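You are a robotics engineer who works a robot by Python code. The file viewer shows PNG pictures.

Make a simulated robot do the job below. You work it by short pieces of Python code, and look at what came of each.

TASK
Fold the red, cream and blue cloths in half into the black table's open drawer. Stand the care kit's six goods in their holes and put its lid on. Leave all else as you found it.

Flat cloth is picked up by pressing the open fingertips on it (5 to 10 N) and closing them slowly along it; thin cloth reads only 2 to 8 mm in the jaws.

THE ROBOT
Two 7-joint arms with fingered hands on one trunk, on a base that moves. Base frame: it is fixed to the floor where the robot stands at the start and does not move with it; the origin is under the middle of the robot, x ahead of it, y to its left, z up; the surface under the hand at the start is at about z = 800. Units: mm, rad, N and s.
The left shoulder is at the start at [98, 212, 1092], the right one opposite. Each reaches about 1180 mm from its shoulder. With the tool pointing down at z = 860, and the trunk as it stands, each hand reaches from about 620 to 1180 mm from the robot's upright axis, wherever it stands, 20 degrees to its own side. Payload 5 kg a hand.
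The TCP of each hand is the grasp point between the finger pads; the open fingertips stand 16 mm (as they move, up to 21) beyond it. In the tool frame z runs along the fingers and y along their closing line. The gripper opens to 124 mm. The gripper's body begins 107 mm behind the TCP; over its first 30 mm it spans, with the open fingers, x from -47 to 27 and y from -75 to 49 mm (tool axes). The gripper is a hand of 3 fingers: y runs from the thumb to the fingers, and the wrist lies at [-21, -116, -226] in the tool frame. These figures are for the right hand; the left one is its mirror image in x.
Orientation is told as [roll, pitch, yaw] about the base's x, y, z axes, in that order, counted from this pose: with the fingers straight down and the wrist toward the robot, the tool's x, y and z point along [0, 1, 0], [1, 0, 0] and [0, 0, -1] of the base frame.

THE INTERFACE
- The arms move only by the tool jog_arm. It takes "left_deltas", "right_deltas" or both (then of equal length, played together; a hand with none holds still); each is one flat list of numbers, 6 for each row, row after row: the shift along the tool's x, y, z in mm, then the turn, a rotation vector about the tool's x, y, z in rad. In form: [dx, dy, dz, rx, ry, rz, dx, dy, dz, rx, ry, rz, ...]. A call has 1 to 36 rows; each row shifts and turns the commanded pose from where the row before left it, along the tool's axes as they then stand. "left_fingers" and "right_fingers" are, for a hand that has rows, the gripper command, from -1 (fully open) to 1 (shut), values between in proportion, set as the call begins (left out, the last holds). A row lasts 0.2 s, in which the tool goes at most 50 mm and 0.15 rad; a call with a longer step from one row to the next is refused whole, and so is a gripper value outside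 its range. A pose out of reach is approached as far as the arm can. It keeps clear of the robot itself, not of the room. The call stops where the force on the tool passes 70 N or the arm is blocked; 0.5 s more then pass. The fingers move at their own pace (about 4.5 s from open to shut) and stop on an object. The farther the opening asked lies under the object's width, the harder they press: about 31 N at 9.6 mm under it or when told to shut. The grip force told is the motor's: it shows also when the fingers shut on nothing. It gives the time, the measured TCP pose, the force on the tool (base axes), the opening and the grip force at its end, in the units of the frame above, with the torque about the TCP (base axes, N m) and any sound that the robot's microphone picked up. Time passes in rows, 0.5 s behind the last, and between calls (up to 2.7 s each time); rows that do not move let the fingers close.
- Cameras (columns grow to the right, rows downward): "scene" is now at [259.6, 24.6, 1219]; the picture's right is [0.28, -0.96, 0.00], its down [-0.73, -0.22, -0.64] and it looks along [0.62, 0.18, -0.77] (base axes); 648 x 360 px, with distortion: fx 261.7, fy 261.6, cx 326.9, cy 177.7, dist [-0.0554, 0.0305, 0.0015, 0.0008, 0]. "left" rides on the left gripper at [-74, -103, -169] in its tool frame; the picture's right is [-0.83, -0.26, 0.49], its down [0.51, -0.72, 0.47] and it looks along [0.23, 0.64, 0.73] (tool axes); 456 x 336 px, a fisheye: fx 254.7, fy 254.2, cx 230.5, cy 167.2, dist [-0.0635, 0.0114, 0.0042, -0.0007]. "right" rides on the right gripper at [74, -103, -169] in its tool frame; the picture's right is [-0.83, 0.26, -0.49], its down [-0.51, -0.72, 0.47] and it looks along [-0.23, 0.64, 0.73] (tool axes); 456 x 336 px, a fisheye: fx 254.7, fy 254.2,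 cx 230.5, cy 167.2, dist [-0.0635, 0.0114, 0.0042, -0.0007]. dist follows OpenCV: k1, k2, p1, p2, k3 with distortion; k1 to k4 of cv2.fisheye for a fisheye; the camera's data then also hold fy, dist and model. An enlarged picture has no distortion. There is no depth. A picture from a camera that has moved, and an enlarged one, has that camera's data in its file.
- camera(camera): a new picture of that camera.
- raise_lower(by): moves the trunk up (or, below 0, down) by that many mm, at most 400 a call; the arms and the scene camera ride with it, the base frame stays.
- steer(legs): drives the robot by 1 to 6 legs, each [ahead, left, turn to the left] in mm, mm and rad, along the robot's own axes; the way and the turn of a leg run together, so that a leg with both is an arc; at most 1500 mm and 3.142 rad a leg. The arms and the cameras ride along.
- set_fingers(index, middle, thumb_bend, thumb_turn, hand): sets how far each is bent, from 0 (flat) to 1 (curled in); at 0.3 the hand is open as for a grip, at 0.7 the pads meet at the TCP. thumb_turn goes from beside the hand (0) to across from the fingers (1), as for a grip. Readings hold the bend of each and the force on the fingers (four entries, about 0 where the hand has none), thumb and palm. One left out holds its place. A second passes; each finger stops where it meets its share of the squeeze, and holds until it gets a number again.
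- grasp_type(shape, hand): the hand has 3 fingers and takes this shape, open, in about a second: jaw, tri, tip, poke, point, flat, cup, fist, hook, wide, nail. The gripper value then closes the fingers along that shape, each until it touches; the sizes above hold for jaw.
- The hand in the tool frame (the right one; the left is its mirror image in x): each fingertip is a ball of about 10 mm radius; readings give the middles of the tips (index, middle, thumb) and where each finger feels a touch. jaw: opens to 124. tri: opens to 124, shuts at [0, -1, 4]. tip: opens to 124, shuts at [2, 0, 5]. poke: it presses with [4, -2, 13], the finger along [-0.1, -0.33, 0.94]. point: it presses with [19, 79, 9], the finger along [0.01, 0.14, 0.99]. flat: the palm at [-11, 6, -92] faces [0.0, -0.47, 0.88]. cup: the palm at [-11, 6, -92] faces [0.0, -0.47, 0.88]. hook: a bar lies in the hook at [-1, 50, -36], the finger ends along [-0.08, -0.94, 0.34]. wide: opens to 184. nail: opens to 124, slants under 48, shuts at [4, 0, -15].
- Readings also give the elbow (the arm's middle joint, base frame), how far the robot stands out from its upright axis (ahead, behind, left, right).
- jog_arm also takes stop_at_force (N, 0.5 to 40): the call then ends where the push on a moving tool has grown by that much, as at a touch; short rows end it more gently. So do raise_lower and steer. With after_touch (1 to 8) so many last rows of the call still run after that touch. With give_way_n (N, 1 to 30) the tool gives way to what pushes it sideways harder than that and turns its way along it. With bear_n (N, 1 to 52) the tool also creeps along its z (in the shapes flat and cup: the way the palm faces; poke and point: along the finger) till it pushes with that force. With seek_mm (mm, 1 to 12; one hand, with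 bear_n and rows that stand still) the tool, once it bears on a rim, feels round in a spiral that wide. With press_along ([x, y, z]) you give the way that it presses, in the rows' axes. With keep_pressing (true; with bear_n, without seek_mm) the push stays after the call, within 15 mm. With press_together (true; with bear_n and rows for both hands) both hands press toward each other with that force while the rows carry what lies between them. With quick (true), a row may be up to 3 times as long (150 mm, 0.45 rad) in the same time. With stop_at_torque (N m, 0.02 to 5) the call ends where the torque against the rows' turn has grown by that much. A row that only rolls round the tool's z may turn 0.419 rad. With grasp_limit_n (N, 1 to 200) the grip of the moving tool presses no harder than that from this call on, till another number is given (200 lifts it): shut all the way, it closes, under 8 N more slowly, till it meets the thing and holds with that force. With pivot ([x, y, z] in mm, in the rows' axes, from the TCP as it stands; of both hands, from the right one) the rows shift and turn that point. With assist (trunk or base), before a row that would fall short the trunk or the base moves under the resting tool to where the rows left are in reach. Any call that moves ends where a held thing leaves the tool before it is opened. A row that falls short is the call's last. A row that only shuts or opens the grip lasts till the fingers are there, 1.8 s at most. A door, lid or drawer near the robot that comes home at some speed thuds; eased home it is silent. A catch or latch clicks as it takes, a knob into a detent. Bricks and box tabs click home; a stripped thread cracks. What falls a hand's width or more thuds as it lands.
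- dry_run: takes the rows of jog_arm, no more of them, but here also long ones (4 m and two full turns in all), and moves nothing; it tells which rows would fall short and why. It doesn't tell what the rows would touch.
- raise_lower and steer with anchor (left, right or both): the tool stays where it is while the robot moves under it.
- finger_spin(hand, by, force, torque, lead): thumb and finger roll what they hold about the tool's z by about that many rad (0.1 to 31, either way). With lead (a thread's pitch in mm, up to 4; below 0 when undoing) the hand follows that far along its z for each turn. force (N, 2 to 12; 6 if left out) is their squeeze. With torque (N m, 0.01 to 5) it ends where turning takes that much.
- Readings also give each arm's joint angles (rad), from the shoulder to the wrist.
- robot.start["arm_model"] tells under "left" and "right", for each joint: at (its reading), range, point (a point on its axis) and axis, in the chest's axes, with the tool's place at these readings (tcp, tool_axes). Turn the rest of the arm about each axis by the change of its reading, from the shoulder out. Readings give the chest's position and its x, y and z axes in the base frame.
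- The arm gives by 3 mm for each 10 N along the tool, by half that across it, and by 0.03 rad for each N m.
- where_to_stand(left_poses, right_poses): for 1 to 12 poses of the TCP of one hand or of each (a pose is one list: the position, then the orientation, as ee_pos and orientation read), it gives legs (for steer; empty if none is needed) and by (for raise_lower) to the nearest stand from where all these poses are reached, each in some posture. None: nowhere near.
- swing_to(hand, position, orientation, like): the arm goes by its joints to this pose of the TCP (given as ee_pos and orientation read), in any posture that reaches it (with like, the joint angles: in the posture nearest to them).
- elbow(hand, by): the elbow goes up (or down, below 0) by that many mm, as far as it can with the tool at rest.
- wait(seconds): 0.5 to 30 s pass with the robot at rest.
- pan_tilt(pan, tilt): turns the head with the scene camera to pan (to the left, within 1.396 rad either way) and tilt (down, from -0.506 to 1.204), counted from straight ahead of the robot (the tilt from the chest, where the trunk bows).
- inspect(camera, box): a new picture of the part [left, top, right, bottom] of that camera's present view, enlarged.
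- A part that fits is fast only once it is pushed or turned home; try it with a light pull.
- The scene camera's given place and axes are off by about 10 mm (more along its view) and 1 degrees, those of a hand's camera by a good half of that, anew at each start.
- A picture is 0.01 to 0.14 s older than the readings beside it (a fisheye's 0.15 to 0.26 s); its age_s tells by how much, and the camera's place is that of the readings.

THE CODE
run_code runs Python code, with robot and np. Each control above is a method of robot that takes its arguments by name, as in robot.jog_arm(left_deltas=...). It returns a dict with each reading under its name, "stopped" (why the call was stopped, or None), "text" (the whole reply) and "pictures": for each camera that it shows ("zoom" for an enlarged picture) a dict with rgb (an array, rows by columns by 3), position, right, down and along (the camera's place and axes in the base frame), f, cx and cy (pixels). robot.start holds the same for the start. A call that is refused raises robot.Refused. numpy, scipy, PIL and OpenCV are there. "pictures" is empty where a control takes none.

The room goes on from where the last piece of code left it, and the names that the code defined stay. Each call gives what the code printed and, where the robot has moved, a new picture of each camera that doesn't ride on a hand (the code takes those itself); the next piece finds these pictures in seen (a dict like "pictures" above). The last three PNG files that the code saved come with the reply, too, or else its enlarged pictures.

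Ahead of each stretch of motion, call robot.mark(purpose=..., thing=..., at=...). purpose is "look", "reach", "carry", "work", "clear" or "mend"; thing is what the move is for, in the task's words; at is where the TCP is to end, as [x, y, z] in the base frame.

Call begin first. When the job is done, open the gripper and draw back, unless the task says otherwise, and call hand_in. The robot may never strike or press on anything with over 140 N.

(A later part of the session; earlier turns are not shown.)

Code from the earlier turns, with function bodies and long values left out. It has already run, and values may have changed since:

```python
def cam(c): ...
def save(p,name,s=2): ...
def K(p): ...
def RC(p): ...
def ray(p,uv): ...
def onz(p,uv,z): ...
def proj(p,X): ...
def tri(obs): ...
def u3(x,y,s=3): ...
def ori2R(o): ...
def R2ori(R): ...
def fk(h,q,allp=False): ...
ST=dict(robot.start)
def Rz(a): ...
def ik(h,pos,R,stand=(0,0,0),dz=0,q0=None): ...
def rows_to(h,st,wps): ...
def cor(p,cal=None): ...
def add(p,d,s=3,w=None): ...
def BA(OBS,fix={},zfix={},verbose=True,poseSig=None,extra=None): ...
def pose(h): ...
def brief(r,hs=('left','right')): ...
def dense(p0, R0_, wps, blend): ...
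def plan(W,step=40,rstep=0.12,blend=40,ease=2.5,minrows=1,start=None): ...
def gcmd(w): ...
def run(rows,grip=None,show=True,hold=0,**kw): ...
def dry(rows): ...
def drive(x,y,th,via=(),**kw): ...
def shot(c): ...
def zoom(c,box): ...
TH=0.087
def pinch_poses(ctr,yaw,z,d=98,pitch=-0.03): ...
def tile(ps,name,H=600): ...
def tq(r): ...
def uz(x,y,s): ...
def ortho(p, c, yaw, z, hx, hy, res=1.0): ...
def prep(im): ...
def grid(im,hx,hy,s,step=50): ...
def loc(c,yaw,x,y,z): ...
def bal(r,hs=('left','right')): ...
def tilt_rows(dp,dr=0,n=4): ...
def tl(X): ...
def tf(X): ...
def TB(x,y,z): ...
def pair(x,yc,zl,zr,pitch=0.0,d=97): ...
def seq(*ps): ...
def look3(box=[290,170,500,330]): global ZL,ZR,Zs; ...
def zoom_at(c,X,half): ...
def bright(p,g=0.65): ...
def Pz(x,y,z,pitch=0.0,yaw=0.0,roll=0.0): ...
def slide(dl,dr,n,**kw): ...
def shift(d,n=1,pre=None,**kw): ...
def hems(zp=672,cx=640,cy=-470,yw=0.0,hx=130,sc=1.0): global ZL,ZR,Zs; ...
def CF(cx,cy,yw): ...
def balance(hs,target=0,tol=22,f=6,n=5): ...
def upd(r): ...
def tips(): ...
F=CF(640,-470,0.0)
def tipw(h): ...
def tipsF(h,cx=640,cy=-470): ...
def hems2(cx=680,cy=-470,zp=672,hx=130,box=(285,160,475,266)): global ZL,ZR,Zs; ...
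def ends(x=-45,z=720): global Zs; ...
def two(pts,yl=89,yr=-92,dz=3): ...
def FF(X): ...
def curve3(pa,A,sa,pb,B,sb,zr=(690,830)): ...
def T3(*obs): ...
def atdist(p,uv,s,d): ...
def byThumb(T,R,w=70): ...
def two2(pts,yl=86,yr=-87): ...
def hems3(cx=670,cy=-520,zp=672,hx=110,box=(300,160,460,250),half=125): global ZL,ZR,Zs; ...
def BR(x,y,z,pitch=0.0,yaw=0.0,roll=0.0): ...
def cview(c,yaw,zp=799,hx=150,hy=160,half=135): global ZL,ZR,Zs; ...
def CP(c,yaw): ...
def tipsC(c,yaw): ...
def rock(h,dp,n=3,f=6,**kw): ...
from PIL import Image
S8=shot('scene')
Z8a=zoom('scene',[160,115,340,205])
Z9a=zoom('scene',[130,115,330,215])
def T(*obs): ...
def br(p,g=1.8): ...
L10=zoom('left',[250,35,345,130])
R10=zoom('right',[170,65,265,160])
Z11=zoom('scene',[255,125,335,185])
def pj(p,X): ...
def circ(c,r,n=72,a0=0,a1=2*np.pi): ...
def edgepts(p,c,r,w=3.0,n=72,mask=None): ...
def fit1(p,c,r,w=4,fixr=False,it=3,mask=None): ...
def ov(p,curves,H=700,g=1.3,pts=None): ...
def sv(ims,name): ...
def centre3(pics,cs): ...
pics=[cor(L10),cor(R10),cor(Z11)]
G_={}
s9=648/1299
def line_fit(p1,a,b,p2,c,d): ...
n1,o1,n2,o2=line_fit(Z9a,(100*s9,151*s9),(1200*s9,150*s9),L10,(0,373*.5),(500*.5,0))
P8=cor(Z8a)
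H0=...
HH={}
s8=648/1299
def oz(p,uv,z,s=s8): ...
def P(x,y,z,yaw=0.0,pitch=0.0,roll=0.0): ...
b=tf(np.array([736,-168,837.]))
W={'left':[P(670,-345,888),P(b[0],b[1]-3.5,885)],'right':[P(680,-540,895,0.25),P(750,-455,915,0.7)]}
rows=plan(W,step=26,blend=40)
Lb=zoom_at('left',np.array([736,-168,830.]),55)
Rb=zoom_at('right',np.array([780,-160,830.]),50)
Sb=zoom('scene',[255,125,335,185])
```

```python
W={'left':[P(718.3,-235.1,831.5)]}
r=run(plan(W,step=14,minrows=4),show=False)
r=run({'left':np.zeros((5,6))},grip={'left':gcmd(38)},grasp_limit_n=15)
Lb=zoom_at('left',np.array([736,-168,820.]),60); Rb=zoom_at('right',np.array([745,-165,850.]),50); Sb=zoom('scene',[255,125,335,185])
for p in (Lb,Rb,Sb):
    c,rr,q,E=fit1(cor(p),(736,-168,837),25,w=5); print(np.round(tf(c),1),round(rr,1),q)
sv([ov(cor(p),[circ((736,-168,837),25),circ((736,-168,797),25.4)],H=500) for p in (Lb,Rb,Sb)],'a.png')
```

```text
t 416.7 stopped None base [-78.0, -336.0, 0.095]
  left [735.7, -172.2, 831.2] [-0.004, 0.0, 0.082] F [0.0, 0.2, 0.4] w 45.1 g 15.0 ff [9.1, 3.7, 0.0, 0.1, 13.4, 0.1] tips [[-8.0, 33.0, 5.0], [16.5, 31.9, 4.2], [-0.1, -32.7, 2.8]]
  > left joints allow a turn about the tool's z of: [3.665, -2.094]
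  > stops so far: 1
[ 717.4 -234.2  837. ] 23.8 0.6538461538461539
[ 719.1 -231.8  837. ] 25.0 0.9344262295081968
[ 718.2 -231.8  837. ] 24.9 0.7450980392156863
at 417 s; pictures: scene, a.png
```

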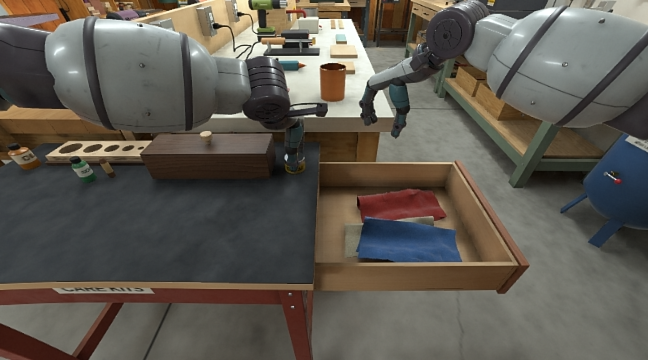

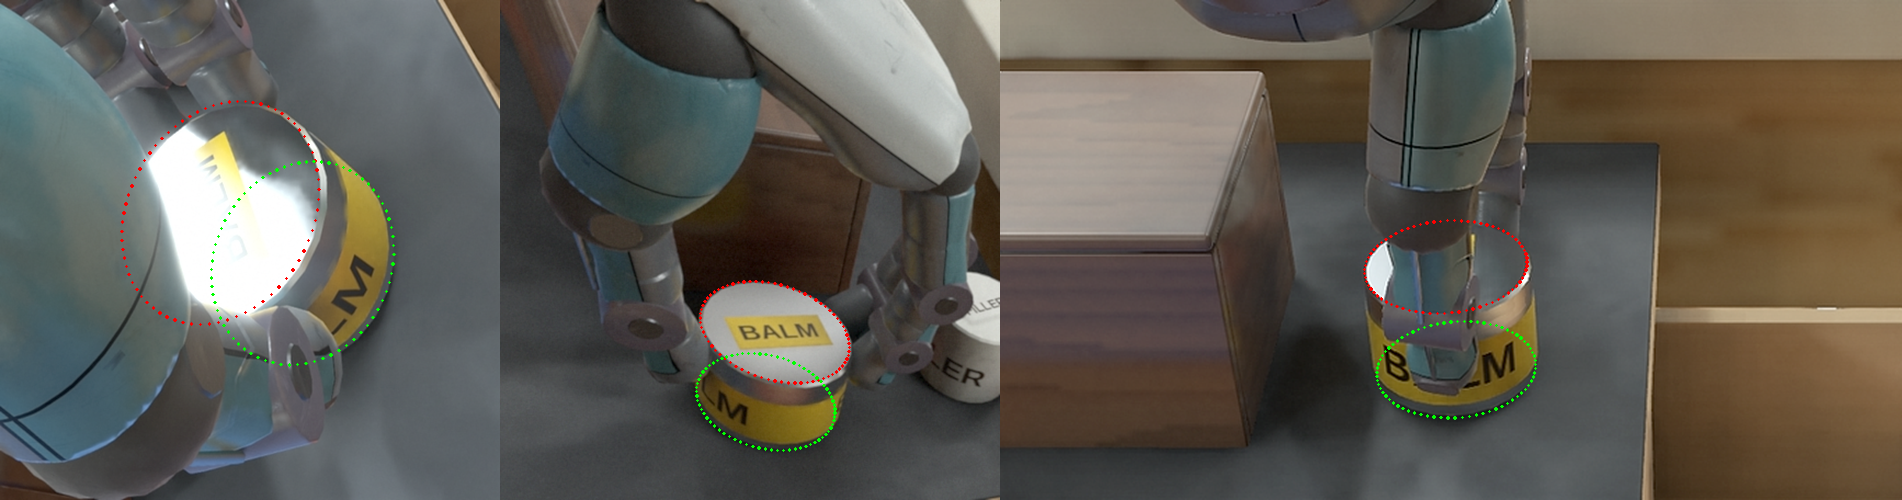

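```python
def inhand(h,X):
    p,R=pose(h); return R.T@(np.asarray(X,float)-p)
OBJ={}
OBJ['balm']=inhand('left',(736,-168,797)); print(OBJ['balm'])
def Po(x,y,z,yaw,off):   # pose that puts tool-frame point off (x,y only) over table point x,y
    p,R=P(x,y,z,yaw); d=R@np.array([off[0],off[1],0.]); return p-d,R
W={'left':[P(718,-235,885),P(690,-200,935),P(680,-70,950)],'right':[P(755,-440,915,0.85),P(775,-350,912,1.25),Po(808.6,-218.3,893,1.5,(-3.8,0.5))]}
rows=plan(W,step=22,blend=40); print(len(rows['left'])); dry(rows)
robot.mark(purpose="reach",thing="filler",at=[821,-147,835])
r=run(rows)
Rb=zoom_at('right',np.array([824,-147,835.]),60); Lb=zoom_at('left',np.array([824,-147,850.]),45); Sb=zoom('scene',[255,115,335,175])
for p in (Rb,Lb,Sb):
    try:
        c,rr,q,E=fit1(cor(p),(824.5,-147,838),21.8,w=5); print(np.round(tf(c),1),round(rr,1),q)
    except Exception as e: print(e)
edge=np.array([TB(857,y,876) for y in range(-300,-100,3)]); lidf=np.array([TB(775,y,873.5) for y in range(-170,-60,3)])
sv([ov(cor(p),[circ((824.5,-147,838),21.8),circ((824.5,-147,797),21.8),edge,lidf],H=500) for p in (Rb,Lb,Sb)],'a.png')
```

```text
[ 4.3   0.64 34.18]
16
16 rows: every row is in reach
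t 420.4 stopped None base [-78.0, -336.0, 0.095]
  left [683.6, -10.4, 949.9] [0.002, -0.002, 0.09] F [0.2, 0.1, -0.5] w 44.8 g 15.3 ff [9.2, 4.0, 0.1, 0.0, 13.4, 0.0] tips [[-8.0, 33.0, 5.0], [16.5, 31.9, 4.2], [0.5, -33.1, 2.6]]
  right [821.2, -148.7, 891.8] [-0.003, 0.004, 1.582] F [0.1, -0.4, -0.4] w 62.2 g 0.0 ff [0.1, 0.0, 0.0, 0.0, 0.0, 0.1] tips [[9.6, 39.1, 5.0], [-16.7, 40.8, 4.9], [0.0, -42.1, 4.3]]
  > left joints allow a turn about the tool's z of: [3.491, -2.443]
  > right joints allow a turn about the tool's z of: [3.142, -0.524]
  > stops so far: 1
[ 810.6 -220.7  838. ] 22.0 0.8153846153846154
[ 809.1 -215.8  838. ] 20.9 0.7230769230769231
[ 808.3 -219.1  838. ] 22.0 0.9411764705882353
at 420 s; pictures: scene, a.png
```

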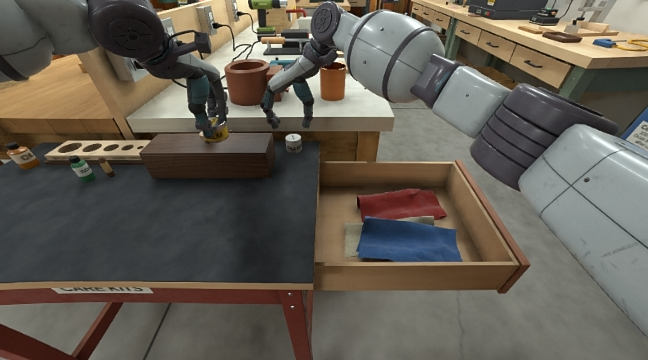

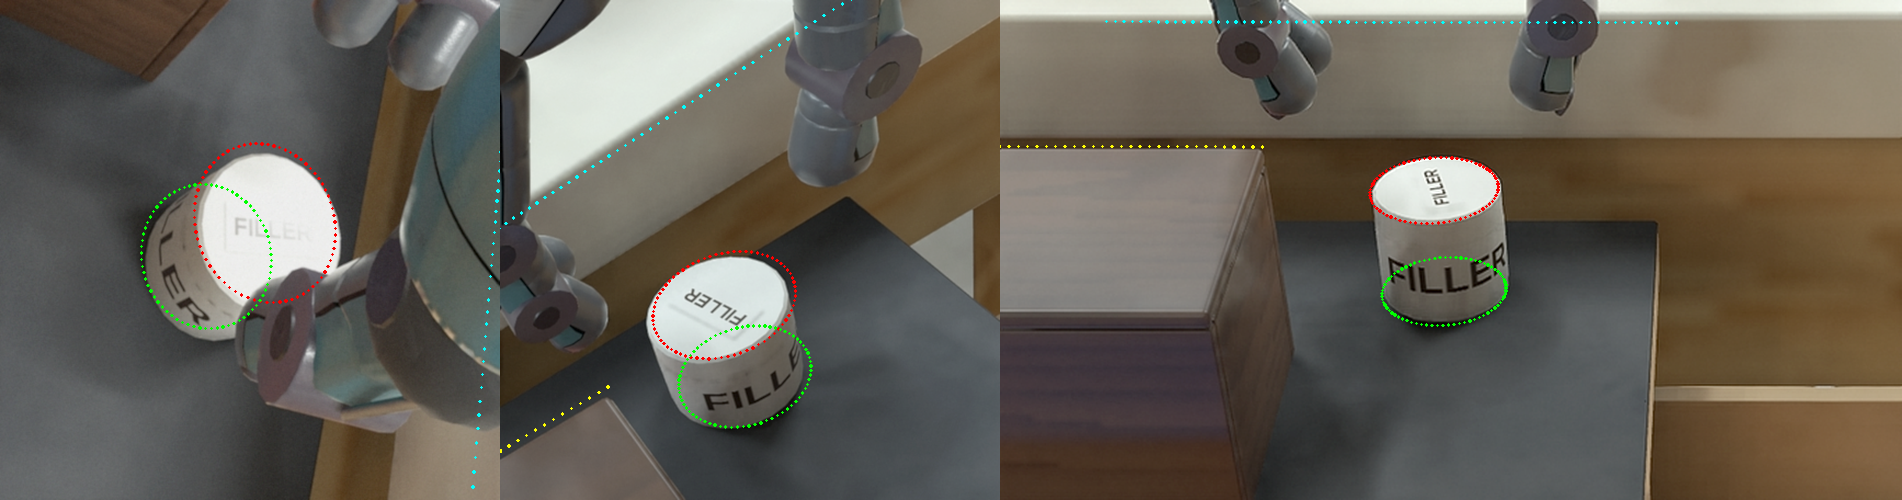

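```python
W={'right':[Po(810.3,-220.3,835,1.5,(-3.8,0.5))]}
r=run(plan(W,step=12,minrows=4))
r=run({'right':np.zeros((5,6))},grip={'right':gcmd(30)},grasp_limit_n=15)
Rb=zoom_at('right',np.array([824,-147,820.]),60); Lb=zoom_at('left',np.array([824,-147,840.]),45); Sb=zoom('scene',[255,115,335,175])
for p in (Rb,Lb,Sb):
    try:
        c,rr,q,E=fit1(cor(p),(824.5,-147,838),21.8,w=5); print(np.round(tf(c),1),round(rr,1),q)
    except Exception as e: print(e)
cF=TB(810.3,-220.3,838)
sv([ov(cor(p),[circ(cF,21.8),circ((cF[0],cF[1],797),21.8)],H=500) for p in (Rb,Lb,Sb)],'a.png')
```

```text
t 422.2 stopped None base [-78.0, -336.0, 0.095]
  right [822.3, -148.5, 835.3] [-0.002, -0.004, 1.59] F [-0.1, -0.1, -0.3] w 62.2 g 0.1 ff [0.1, 0.1, 0.1, 0.0, 0.1, 0.1] tips [[9.6, 39.1, 5.0], [-16.7, 40.8, 4.9], [0.0, -42.1, 4.3]]
  > right joints allow a turn about the tool's z of: [2.443, -0.524]
  > stops so far: 1
t 424.2 stopped None base [-78.0, -336.0, 0.095]
  right [822.2, -148.4, 835.3] [-0.002, -0.004, 1.592] F [-0.2, -0.3, -0.3] w 36.3 g 10.7 ff [5.7, 3.7, 0.0, 0.1, 9.5, 0.1] tips [[7.6, 25.1, 4.9], [-16.4, 27.3, 5.4], [1.4, -29.2, 3.2]]
  > right joints allow a turn about the tool's z of: [2.443, -0.524]
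  > stops so far: 1
[ 811.4 -216.3  838. ] 20.9 0.7258064516129032
[ 810.3 -214.7  838. ] 20.7 0.8
[ 810.8 -216.7  838. ] 20.4 0.8115942028985508
at 424 s; pictures: scene, a.png
```

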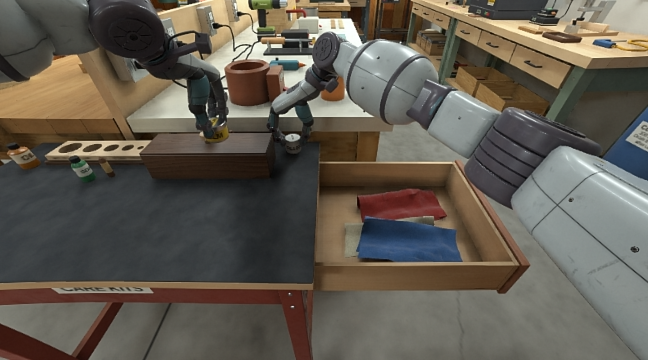

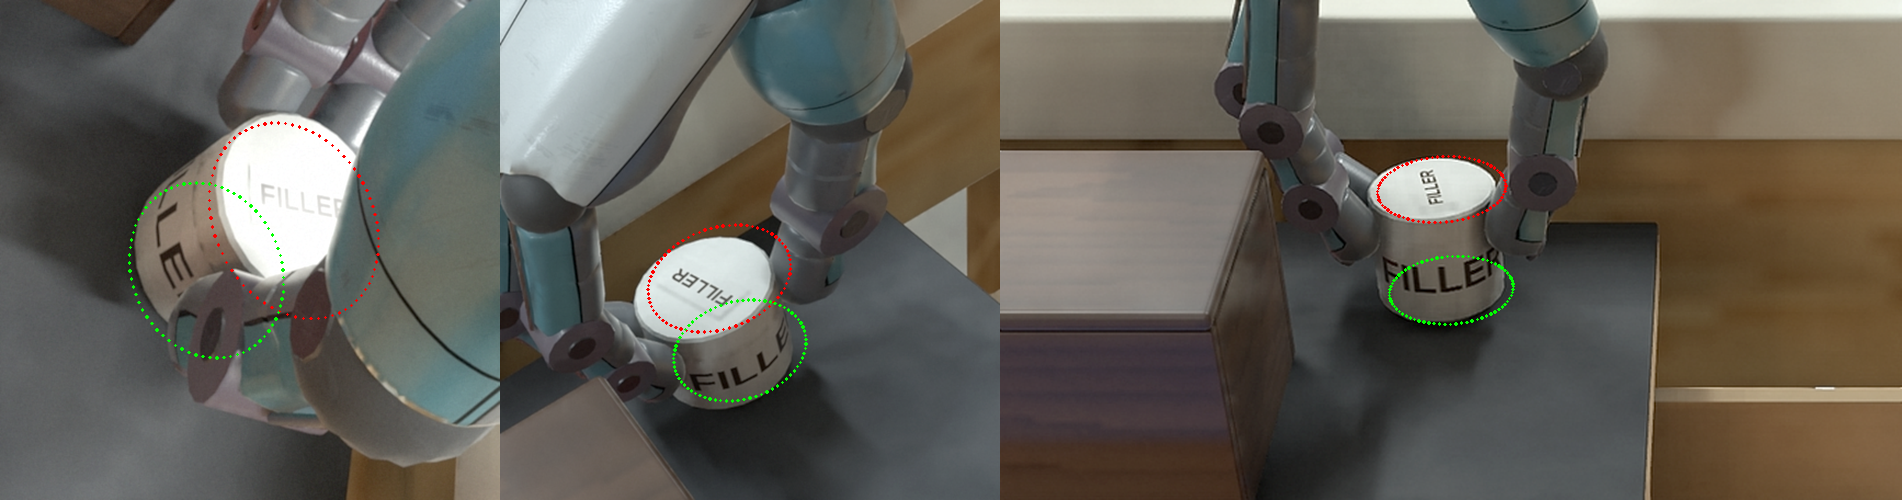

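```python
def circum(t):
    t=np.array(t)[:,:2]; A=2*(t[1:]-t[0]); b_=(t[1:]**2).sum(1)-(t[0]**2).sum(); c=np.linalg.solve(A,b_); return c,np.linalg.norm(t[0]-c)
for h in ('left','right'):
    print(h,circum(np.array(ST[h+'_fingertips']).reshape(-1,3)))
bn=tf(np.array([-78.0,-336.0,0]))[:2]; print(bn)
def test(xb,yb):
    dx,dy=bn[0]-xb,bn[1]-yb
    Q=lambda x,y,z,yaw=0: P(x+dx,y+dy,z,yaw)
    Wl={'left':[Q(740,424,950),Q(782,424,840),Q(733,506,900,-1.5),Q(733,506,840,-1.5),Q(782,305,910,-1.5),Q(782,305,850,-1.5),Q(700,560,950,-0.3)]}
    Wr={'right':[Q(700,60,950,0.3),Q(782,361,900,0.3),Q(782,361,840,0.3),Q(674,305,845),Q(782,257,850),Q(688,253,845),Q(782,219,850),Q(824,-38,930,1.5),Q(824,-38,845,1.5),Q(726,-15,890),Q(782,315,990),Q(782,315,900)]}
    return Wl,Wr
Wl,Wr=test(-20,200)
# the other hand stays where it is, so only poses far from it are meaningful
for W_ in (Wl,Wr):
    h=list(W_)[0]
    rows=[];p0,R0=pose(h)
    from scipy.spatial.transform import Rotation as Rot
    for p1,R1 in W_[h]:
        rows.append(np.r_[R0.T@(p1-p0),Rot.from_matrix(R0.T@R1).as_rotvec()]); p0,R0=p1,R1
    try:
        rr=robot.dry_run(**{h+'_deltas':[float(v) for v in np.ravel(rows)]}); print(h,rr['text'][:900])
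    except Exception as e: print(h,e)
```

```text
left (array([2.84, 1.11]), np.float64(33.683815848281995))
right (array([-6.87, -0.75]), np.float64(29.626137118374203))
[-106.9  -327.95]
left every row is in reach
left fingertips at the last pose, as now bent (base frame): [[639.0, 71.0, 945.0], [643.0, 94.0, 946.0], [576.0, 92.0, 947.0]]
right every row is in reach
right fingertips at the last pose, as now bent (base frame): [[735.0, -142.0, 895.0], [740.0, -165.0, 895.0], [682.0, -153.0, 897.0]]
at 424 s; pictures: scene
```

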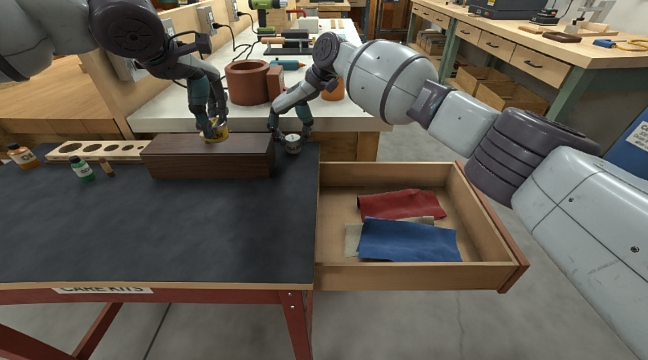

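```python
p0,R0=pose('right'); t0=tf(p0)
W={'right':[P(t0[0]-2,t0[1]-2,890,1.5),P(740,-290,935,1.15),P(610,-420,955,0.3)]}
rows=plan(W,step=30,rstep=0.13,blend=40); print(len(rows['right']))
robot.mark(purpose="carry",thing="filler",at=[float(v) for v in W['right'][-1][0]])
r=run(rows,grip={'right':gcmd(24)},grasp_limit_n=15)
robot.mark(purpose="carry",thing="balm",at=[float(v) for v in TB(767,458,950)])
p=TB(-20,200,0); r=drive(p[0],p[1],TH); brief(r) if False else None
for h in ('left','right'): print(h,tf(pose(h)[0]))
L=shot('left');Rr=shot('right'); tile([L,Rr],'h.png',H=700)
```

```text
15
t 427.7 stopped None base [-78.0, -335.9, 0.095]
  right [644.6, -365.1, 956.1] [-0.004, 0.005, 0.391] F [0.0, -0.2, -0.9] w 33.7 g 15.4 ff [8.0, 5.8, 0.0, 0.0, 13.6, 0.0] tips [[9.4, 25.3, 5.1], [-15.0, 28.0, 4.3], [-0.4, -29.2, 3.5]]
  > right joints allow a turn about the tool's z of: [2.443, -3.665]
  > stops so far: 1
left [772.59 451.98 949.8 ]
right [697.33 102.4  956.  ]
at 433 s; pictures: scene, h.png
```

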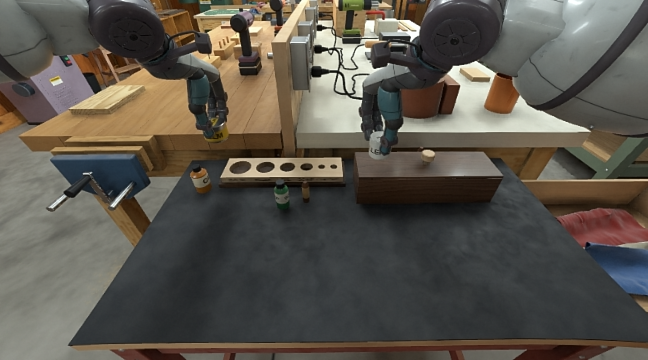

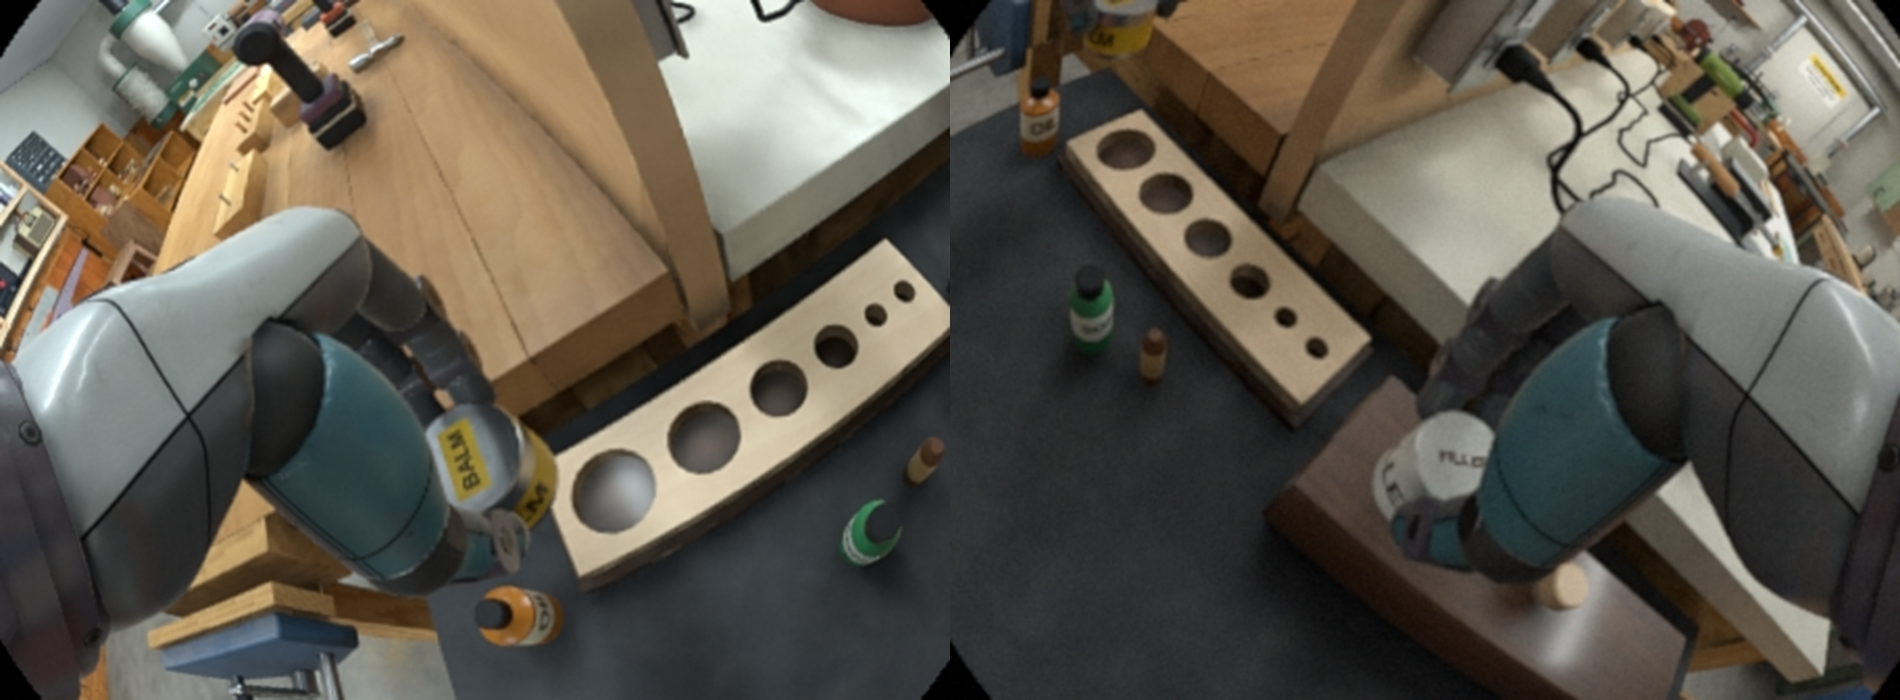

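```python
print(ST['base'] if 'base' in ST else [k for k in ST if 'base' in k])
S12=zoom('scene',[185,135,355,225]); L12=zoom('left',[255,100,455,300]); R12=zoom('right',[25,25,225,225])
pics=[cor(S12),cor(L12),cor(R12)]
H2={}
for n in HH:
    c0,r0=HH[n]; cs=[];rs=[]
    for p in pics:
        c,rr,q,E=fit1(p,c0,r0,w=6 if r0>10 else 5); cs.append(c); rs.append((round(rr,1),round(q,2)))
    X,res=centre3(pics,cs); H2[n]=(X,cs)
    print(n,[np.round(tf(c)[:2],1).tolist() for c in cs],rs,'->',np.round(tf(X),1),res)
sv([ov(p,[circ(H2[n][1][i],HH[n][1]) for n in HH],H=750) for i,p in list(enumerate(pics))[1:]],'a.png')
sv([ov(pics[0],[circ(H2[n][1][0],HH[n][1]) for n in HH],H=900)],'b.png')
```

```text
[]
h1 [[782.1, 424.6], [781.4, 428.2], [782.5, 427.8]] [(np.float64(27.0), 0.96), (np.float64(27.0), 0.99), (np.float64(26.8), 0.89)] -> [781.8 426.6 823.4] [2.1 1.7 0.6]
h2 [[782.2, 360.9], [781.7, 364.5], [782.7, 363.7]] [(np.float64(23.0), 0.96), (np.float64(23.0), 1.0), (np.float64(22.9), 0.89)] -> [782.5 363.  822.7] [2.  1.5 0.7]
h3 [[782.4, 305.3], [782.0, 308.7], [782.6, 307.6]] [(np.float64(19.1), 0.93), (np.float64(19.0), 0.96), (np.float64(18.9), 0.88)] -> [782.9 307.2 822.2] [1.8 1.3 0.7]
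h4 [[782.5, 257.0], [782.2, 260.6], [782.8, 259.1]] [(np.float64(15.6), 0.99), (np.float64(15.5), 1.0), (np.float64(15.3), 0.9)] -> [783.4 258.8 821.8] [1.7 1.3 0.7]
h5 [[782.5, 219.3], [782.5, 222.9], [783.0, 221.1]] [(np.float64(8.6), 1.0), (np.float64(8.5), 0.99), (np.float64(8.1), 0.94)] -> [783.8 220.9 821.3] [1.6 1.2 0.7]
h6 [[782.6, 188.7], [782.6, 192.4], [783.0, 190.3]] [(np.float64(8.7), 0.99), (np.float64(8.6), 0.96), (np.float64(8.2), 0.89)] -> [784.  190.  821.2] [1.5 1.2 0.6]
at 433 s; pictures: a.png, b.png
```

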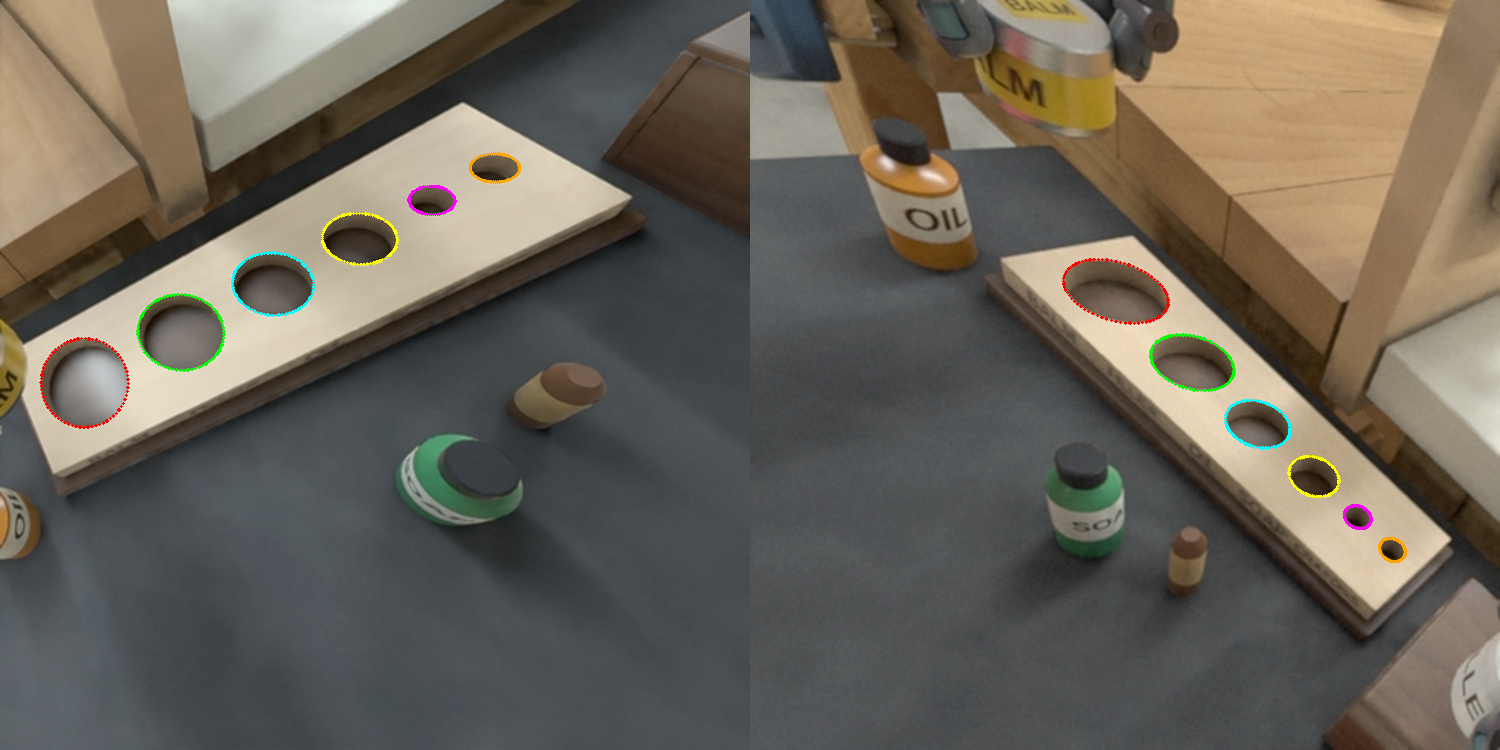

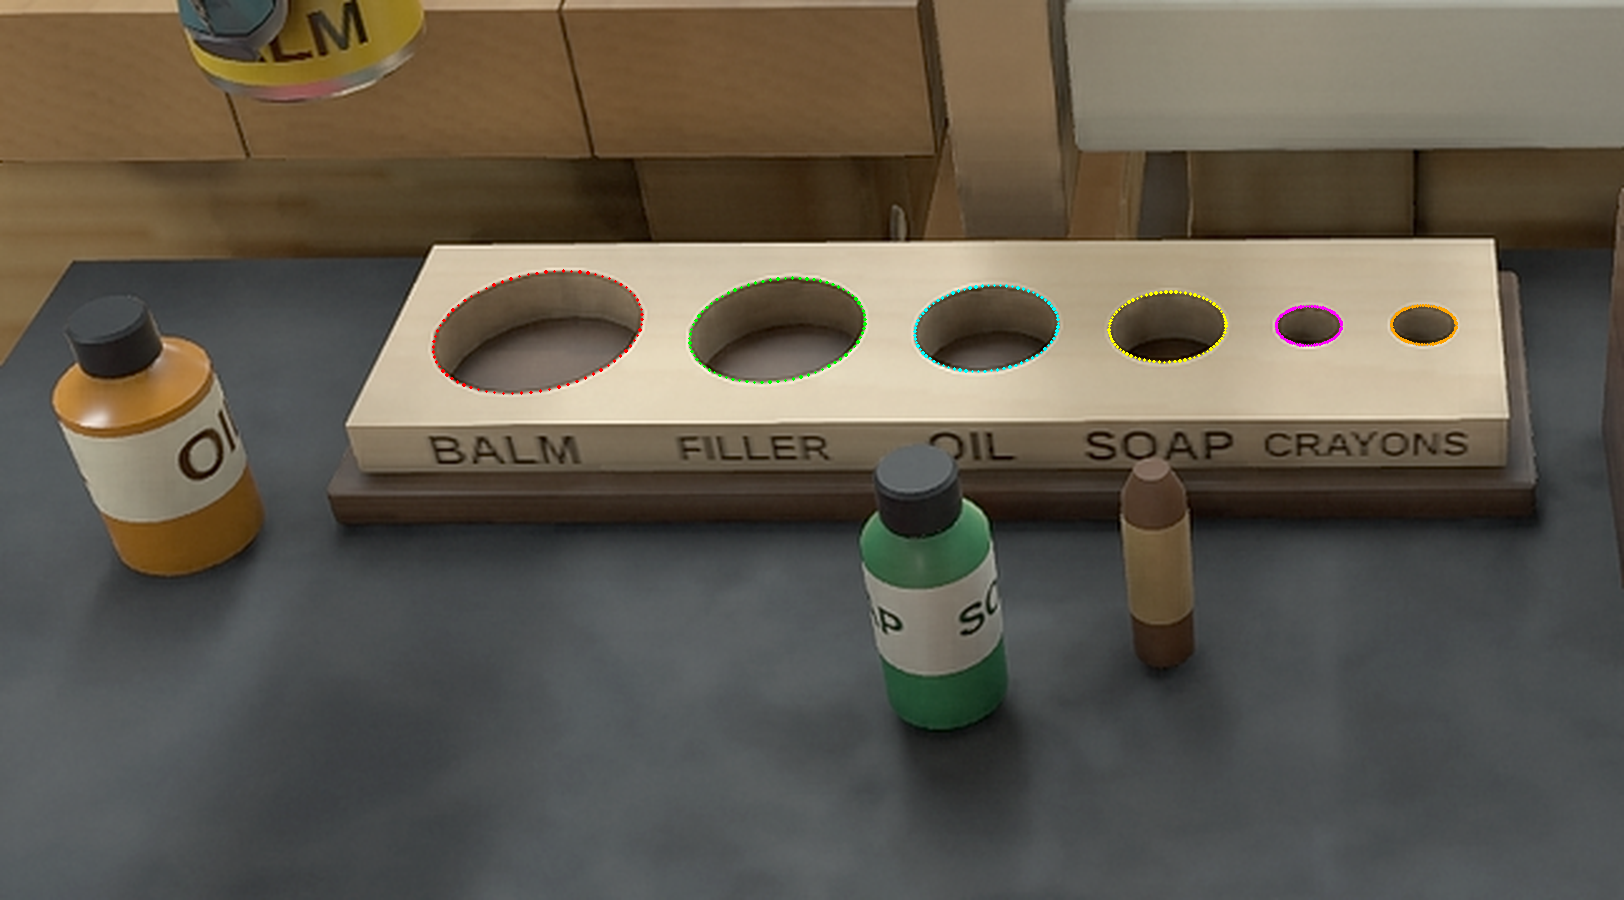

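```python
k7=456/750; s12=648/1624
print('wood bench corner',T((L12,(138,160),k7),(R12,(591,304),k7)))
print('post foot L',T((L12,(166,222),k7),(R12,(572,385),k7)))
print('post foot R',T((L12,(208,198),k7),(R12,(598,405),k7)))
print('white corner',T((L12,(199,122),k7),(R12,(634,346),k7)))
W={'left':[Po(781.4,428.2,900,0,OBJ['balm']),Po(781.4,428.2,863,0,OBJ['balm'])]}
rows=plan(W,step=18,blend=25)
robot.mark(purpose="carry",thing="balm",at=[float(v) for v in Po(781.4,428.2,841,0,OBJ['balm'])[0]])
r=run(rows)
def look3(X,halfs=(50,40,28),boxw=70):
    out=[]
    for c,hf in zip(('left','right'),halfs):
        try: out.append(cor(zoom_at(c,np.array(X,float),hf)))
        except Exception as e: print(c,e); out.append(None)
    s=cor(shot('scene')); u=pj(s,X)[0]; hf=halfs[2]
    out.append(cor(zoom('scene',[int(u[0]-hf),int(u[1]-hf*0.9),int(u[0]+hf),int(u[1]+hf*0.9)])))
    return out
def held(h,off,dz=0):
    p,R=pose(h); return p+R@(np.array(off,float)-[0,0,dz])
hc=TB(781.4,428.2,823); V=look3(hc+[0,0,10])
bb=held('left',OBJ['balm']); print(tf(bb))
def crop(a,w):
    m=a.shape[1]//2; return a[:,max(0,m-w//2):m+w//2]
sv([crop(ov(p,[circ(hc,27),circ(bb,25.4),circ(bb+[0,0,40],25)],H=640),640) for p in V],'a.png')
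```

```text
wood bench corner (array([865.4, 330.9, 872.7]), array([0.5, 0.5]))
post foot L (array([867. , 327.2, 795.1]), array([1.3, 1.3]))
post foot R (array([860.7, 297.9, 806. ]), array([1.5, 1.5]))
white corner (array([866.1, 291.2, 872.2]), array([0.8, 0.8]))
t 434.7 stopped None base [-39.9, 205.9, 0.082]
  left [741.0, 488.7, 863.4] [0.002, 0.002, 0.084] F [-0.1, 0.2, -0.5] w 44.8 g 14.8 ff [9.1, 3.7, 0.0, 0.0, 13.1, 0.0] tips [[-8.0, 33.0, 5.0], [16.5, 31.9, 4.2], [0.6, -32.5, 2.8]]
  > left joints allow a turn about the tool's z of: [3.665, -2.443]
  > stops so far: 1
[781.25 426.83 829.22]
at 435 s; pictures: scene, a.png
```

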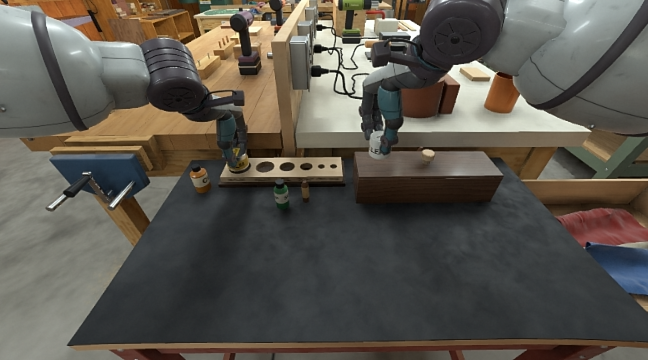

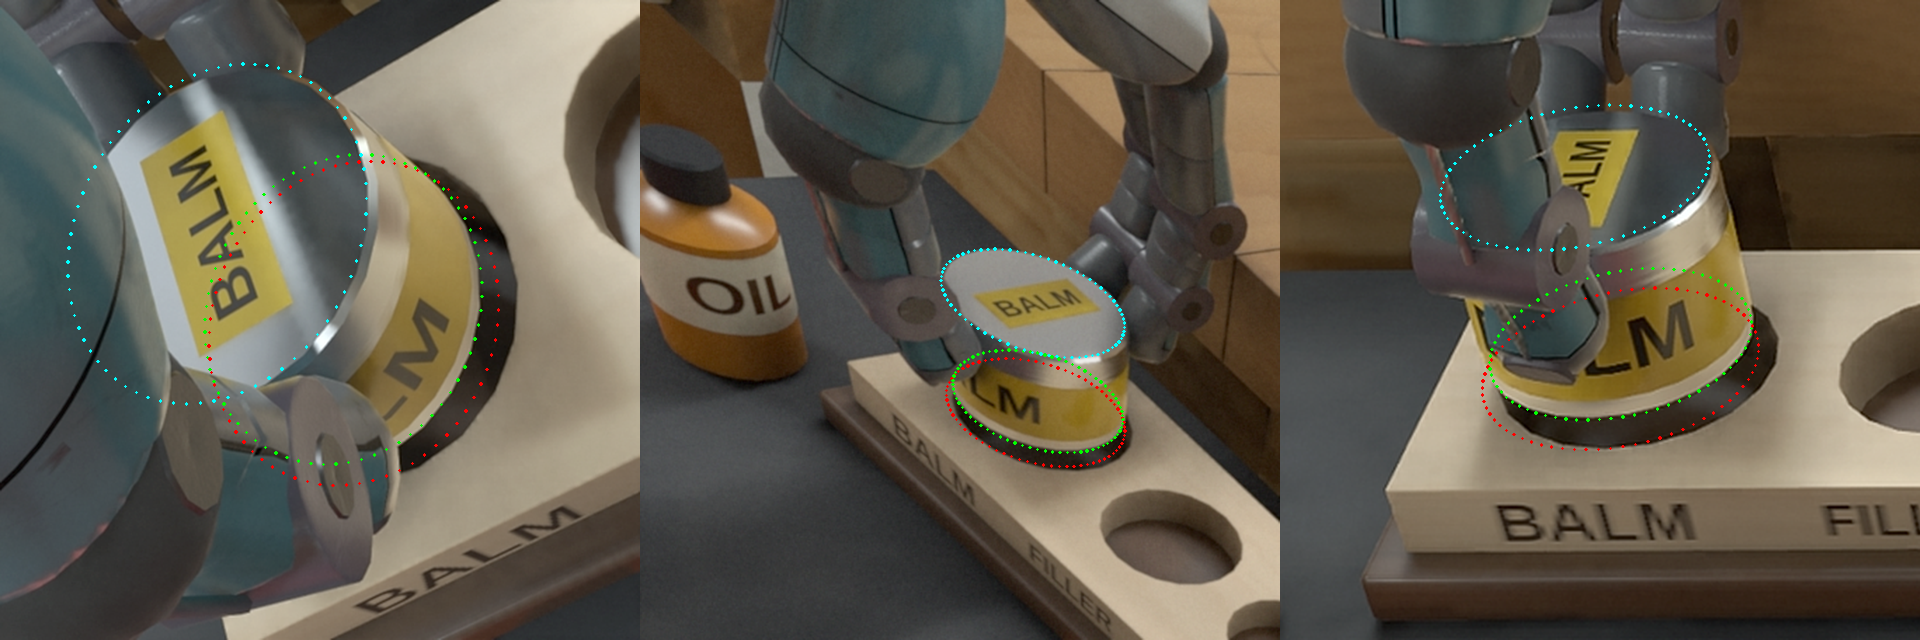

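```python
def azim(p,X):
    d=np.array(p['position'])[:2]-np.array(X)[:2]; return np.arctan2(d[1],d[0])
def arcmask(a0,w): return lambda t: abs((t-a0+np.pi)%(2*np.pi)-np.pi)<w
def relfit(V,hc,rh,bb,rb,wh=4,wb=2.2,arcs=None,H=640,name='a.png',hcs=None):
    rowsA=[];rhs=[];ims=[]
    for i,p in enumerate(V):
        if p is None: continue
        a0=azim(p,hc); wa=1.35
        if arcs and arcs[i] is not None: a0+=arcs[i][0]; wa=arcs[i][1]
        m=arcmask(a0,wa)
        h0=hc if hcs is None else hcs[i]
        ch,_,qh,Eh=fit1(p,h0,rh,w=wh,fixr=True,mask=m)
        cb,_,qb,Eb=fit1(p,bb,rb,w=wb,fixr=True,mask=m)
        d=(ch-cb)[:2]; v=np.array(p['position'])-hc; g=v[:2]/v[2]
        dt=Rz(-TH)[:2,:2]@d if np.shape(Rz(0))==(3,3) else Rz(-TH)@d
        print(i,'hole',np.round(tf(ch)[:2],1),round(qh,2),'obj',np.round(tf(cb)[:2],1),round(qb,2),'d',np.round(dt,1),'slope',np.round(g,2))
        rowsA+= [[1,0,g[0]],[0,1,g[1]]]; rhs+=list(d)
        ims.append(crop(ov(p,[circ(ch,rh),circ(cb,rb)],H=H),H))
    A=np.array(rowsA+[[0,0,0.3]]); s=np.linalg.lstsq(A,np.array(rhs+[0]),rcond=None)[0]
    print('shift (table)',np.round(tf(np.r_[s[:2],0])[:2],1),'dz',round(s[2],1),'res',np.round(A@s-np.array(rhs+[0]),1))
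    sv(ims,name); return s
s=relfit(V,hc,27,bb,25.2,hcs=[TB(781.4,425,823),TB(782.5,427.8,823),TB(782.1,424.6,823)],wh=2.5)
```

```text
0 hole [780.7 425.1] 0.93 obj [780.8 427.2] 0.77 d [-0.1 -2.1] slope [-0.45 -0.4 ]
1 hole [782.2 425.7] 1.0 obj [782.1 427.3] 0.9 d [ 0.2 -1.6] slope [-0.59 -0.99]
2 hole [781.8 424.5] 1.0 obj [781.8 426.8] 0.97 d [-0.  -2.3] slope [-1.27 -0.67]
shift (table) [-0.2 -2.1] dz -0.2 res [ 0.   0.  -0.2 -0.3  0.1  0.3 -0.1]
at 435 s; pictures: a.png
```

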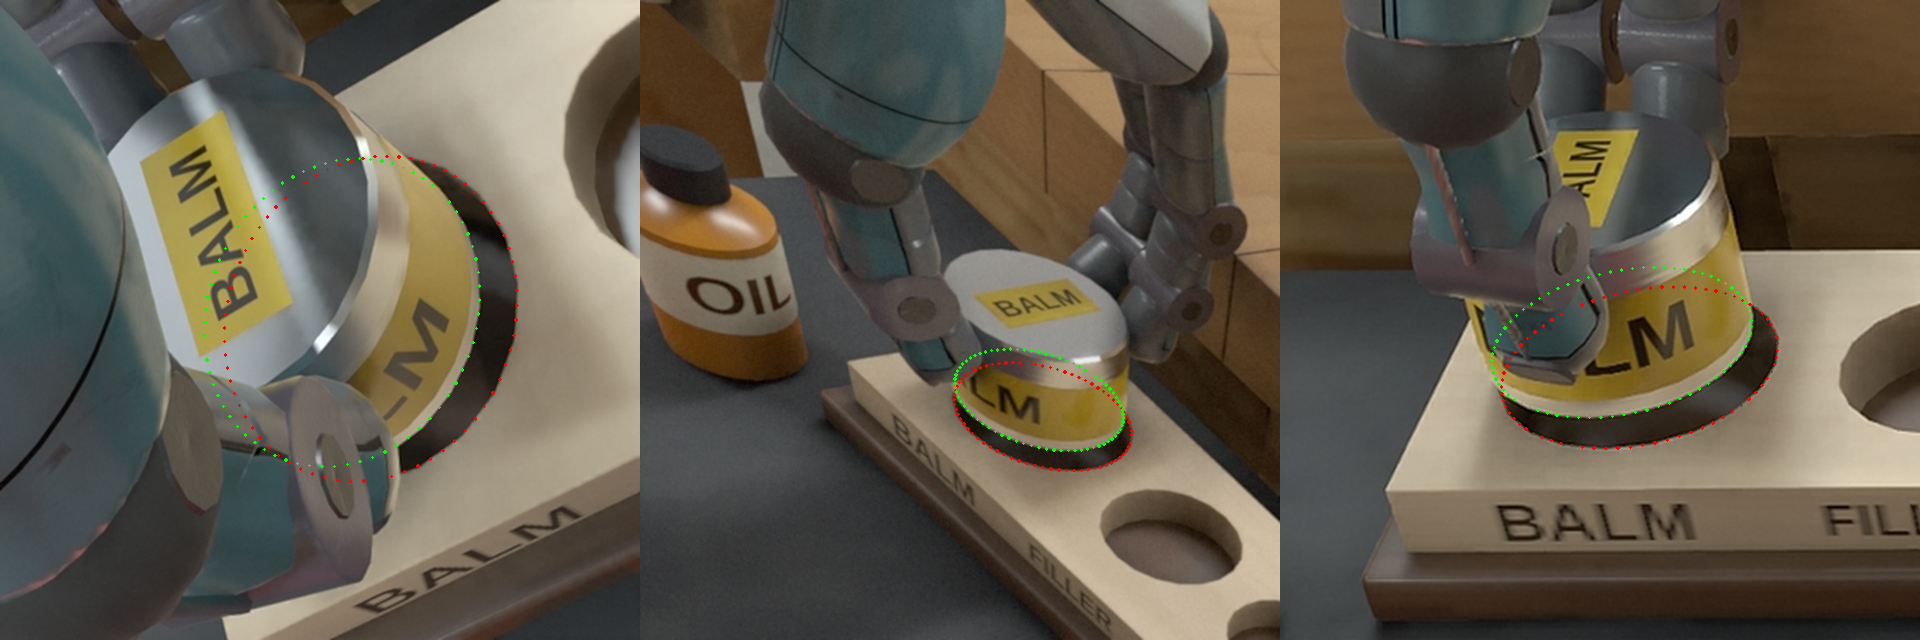

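```python
def insert(h,shift,drop,first=3.5,f=4,show=True):
    p,R=pose(h); s3=np.r_[shift[:2],0]
    W={h:[(p+s3-[0,0,first],R)]}
    r1=plan(W,step=3,minrows=2,ease=1)[h]
    n=int(np.ceil((drop-first)/4.0)); d=R.T@np.array([0,0,-(drop-first)/n])
    rows=np.vstack([r1,np.tile(np.r_[d,0,0,0],(n,1))])
    r=run({h:rows},stop_at_force=f,show=show)
    q=pose(h)[0]; print('moved',np.round(q-p,1),'wanted',np.round(s3,1))
    return r
r=insert('left',s,25)
```

```text
t 437.1 stopped stopped in row 9 (left hand): the force on the tool changed by as much as was asked; the commanded pose now lies on the row's line, as far along as the tool got base [-39.9, 206.0, 0.082]
  left [741.5, 487.1, 843.2] [0.002, 0.0, 0.084] F [0.3, 0.3, 0.8] w 44.8 g 14.9 ff [9.5, 3.8, 0.0, 0.0, 13.2, 0.0] tips [[-8.0, 33.0, 5.0], [16.5, 31.9, 4.2], [0.6, -32.5, 2.8]]
  > left joints allow a turn about the tool's z of: [3.665, -2.094]
  > stops so far: 1
  > stopped in row 9 (left hand): the force on the tool changed by as much as was asked; the commanded pose now lies on the row's line, as far along as the tool got
moved [  0.5  -1.6 -20.2] wanted [-0.  -2.2  0. ]
at 437 s; pictures: scene
```

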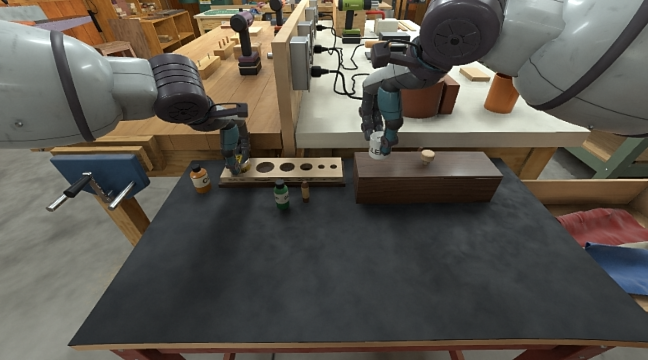

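```python
print('oil cap',T((S12,(107,312),s12),(R12,(150,128),k7),(L,(494,613),336/700)))
print('soap cap',T((S12,(916,469),s12),(R12,(331,459),k7),(L12,(482,469),k7)))
print('cr1 tip',T((S12,(1152,471),s12),(R12,(440,535),k7),(L12,(585,381),k7)))
robot.mark(purpose="clear",thing="balm",at=[741,487,890])
r=run({'left':np.zeros((2,6))},grip={'left':gcmd(60)},show=False)
p0,R0=pose('left'); t0=tf(p0)
W={'left':[P(t0[0],t0[1],872,0),P(768,445,900,-0.35),Po(733.5,507,900,-1.5,(3.5,0.5))]}
rows=plan(W,step=18,rstep=0.14,blend=20); print(len(rows['left'])); dry(rows)
robot.mark(purpose="reach",thing="oil",at=[float(v) for v in TB(730,507,843)])
r=run(rows)
oc=TB(733.5,507,864); V=look3(oc-[0,0,25],halfs=(55,35,28))
sv([crop(ov(p,[circ(oc,9.5),circ(oc-[0,0,17],17.5),circ(oc-[0,0,67],17.5)],H=640),640) for p in V],'a.png')
```

```text
oil cap (array([730.5, 505. , 869. ]), array([1.2, 1.6, 0.8]))
soap cap (array([673.9, 306.3, 865. ]), array([1.9, 0.7, 1.5]))
cr1 tip (array([687.3, 255.5, 852.1]), array([2. , 0.7, 1.9]))
15
15 rows: every row is in reach
t 442.1 stopped None base [-39.9, 205.9, 0.082]
  left [682.7, 568.6, 900.1] [0.004, -0.005, -1.412] F [0.1, 0.3, 0.4] w 58.8 g 0.0 ff [0.0, 0.0, 0.1, 0.0, 0.0, 0.0] tips [[-8.3, 40.4, 4.8], [15.5, 38.9, 4.9], [0.6, -41.3, 4.1]]
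  > left joints allow a turn about the tool's z of: [2.094, -3.665]
  > stops so far: 1
at 442 s; pictures: scene, a.png
```

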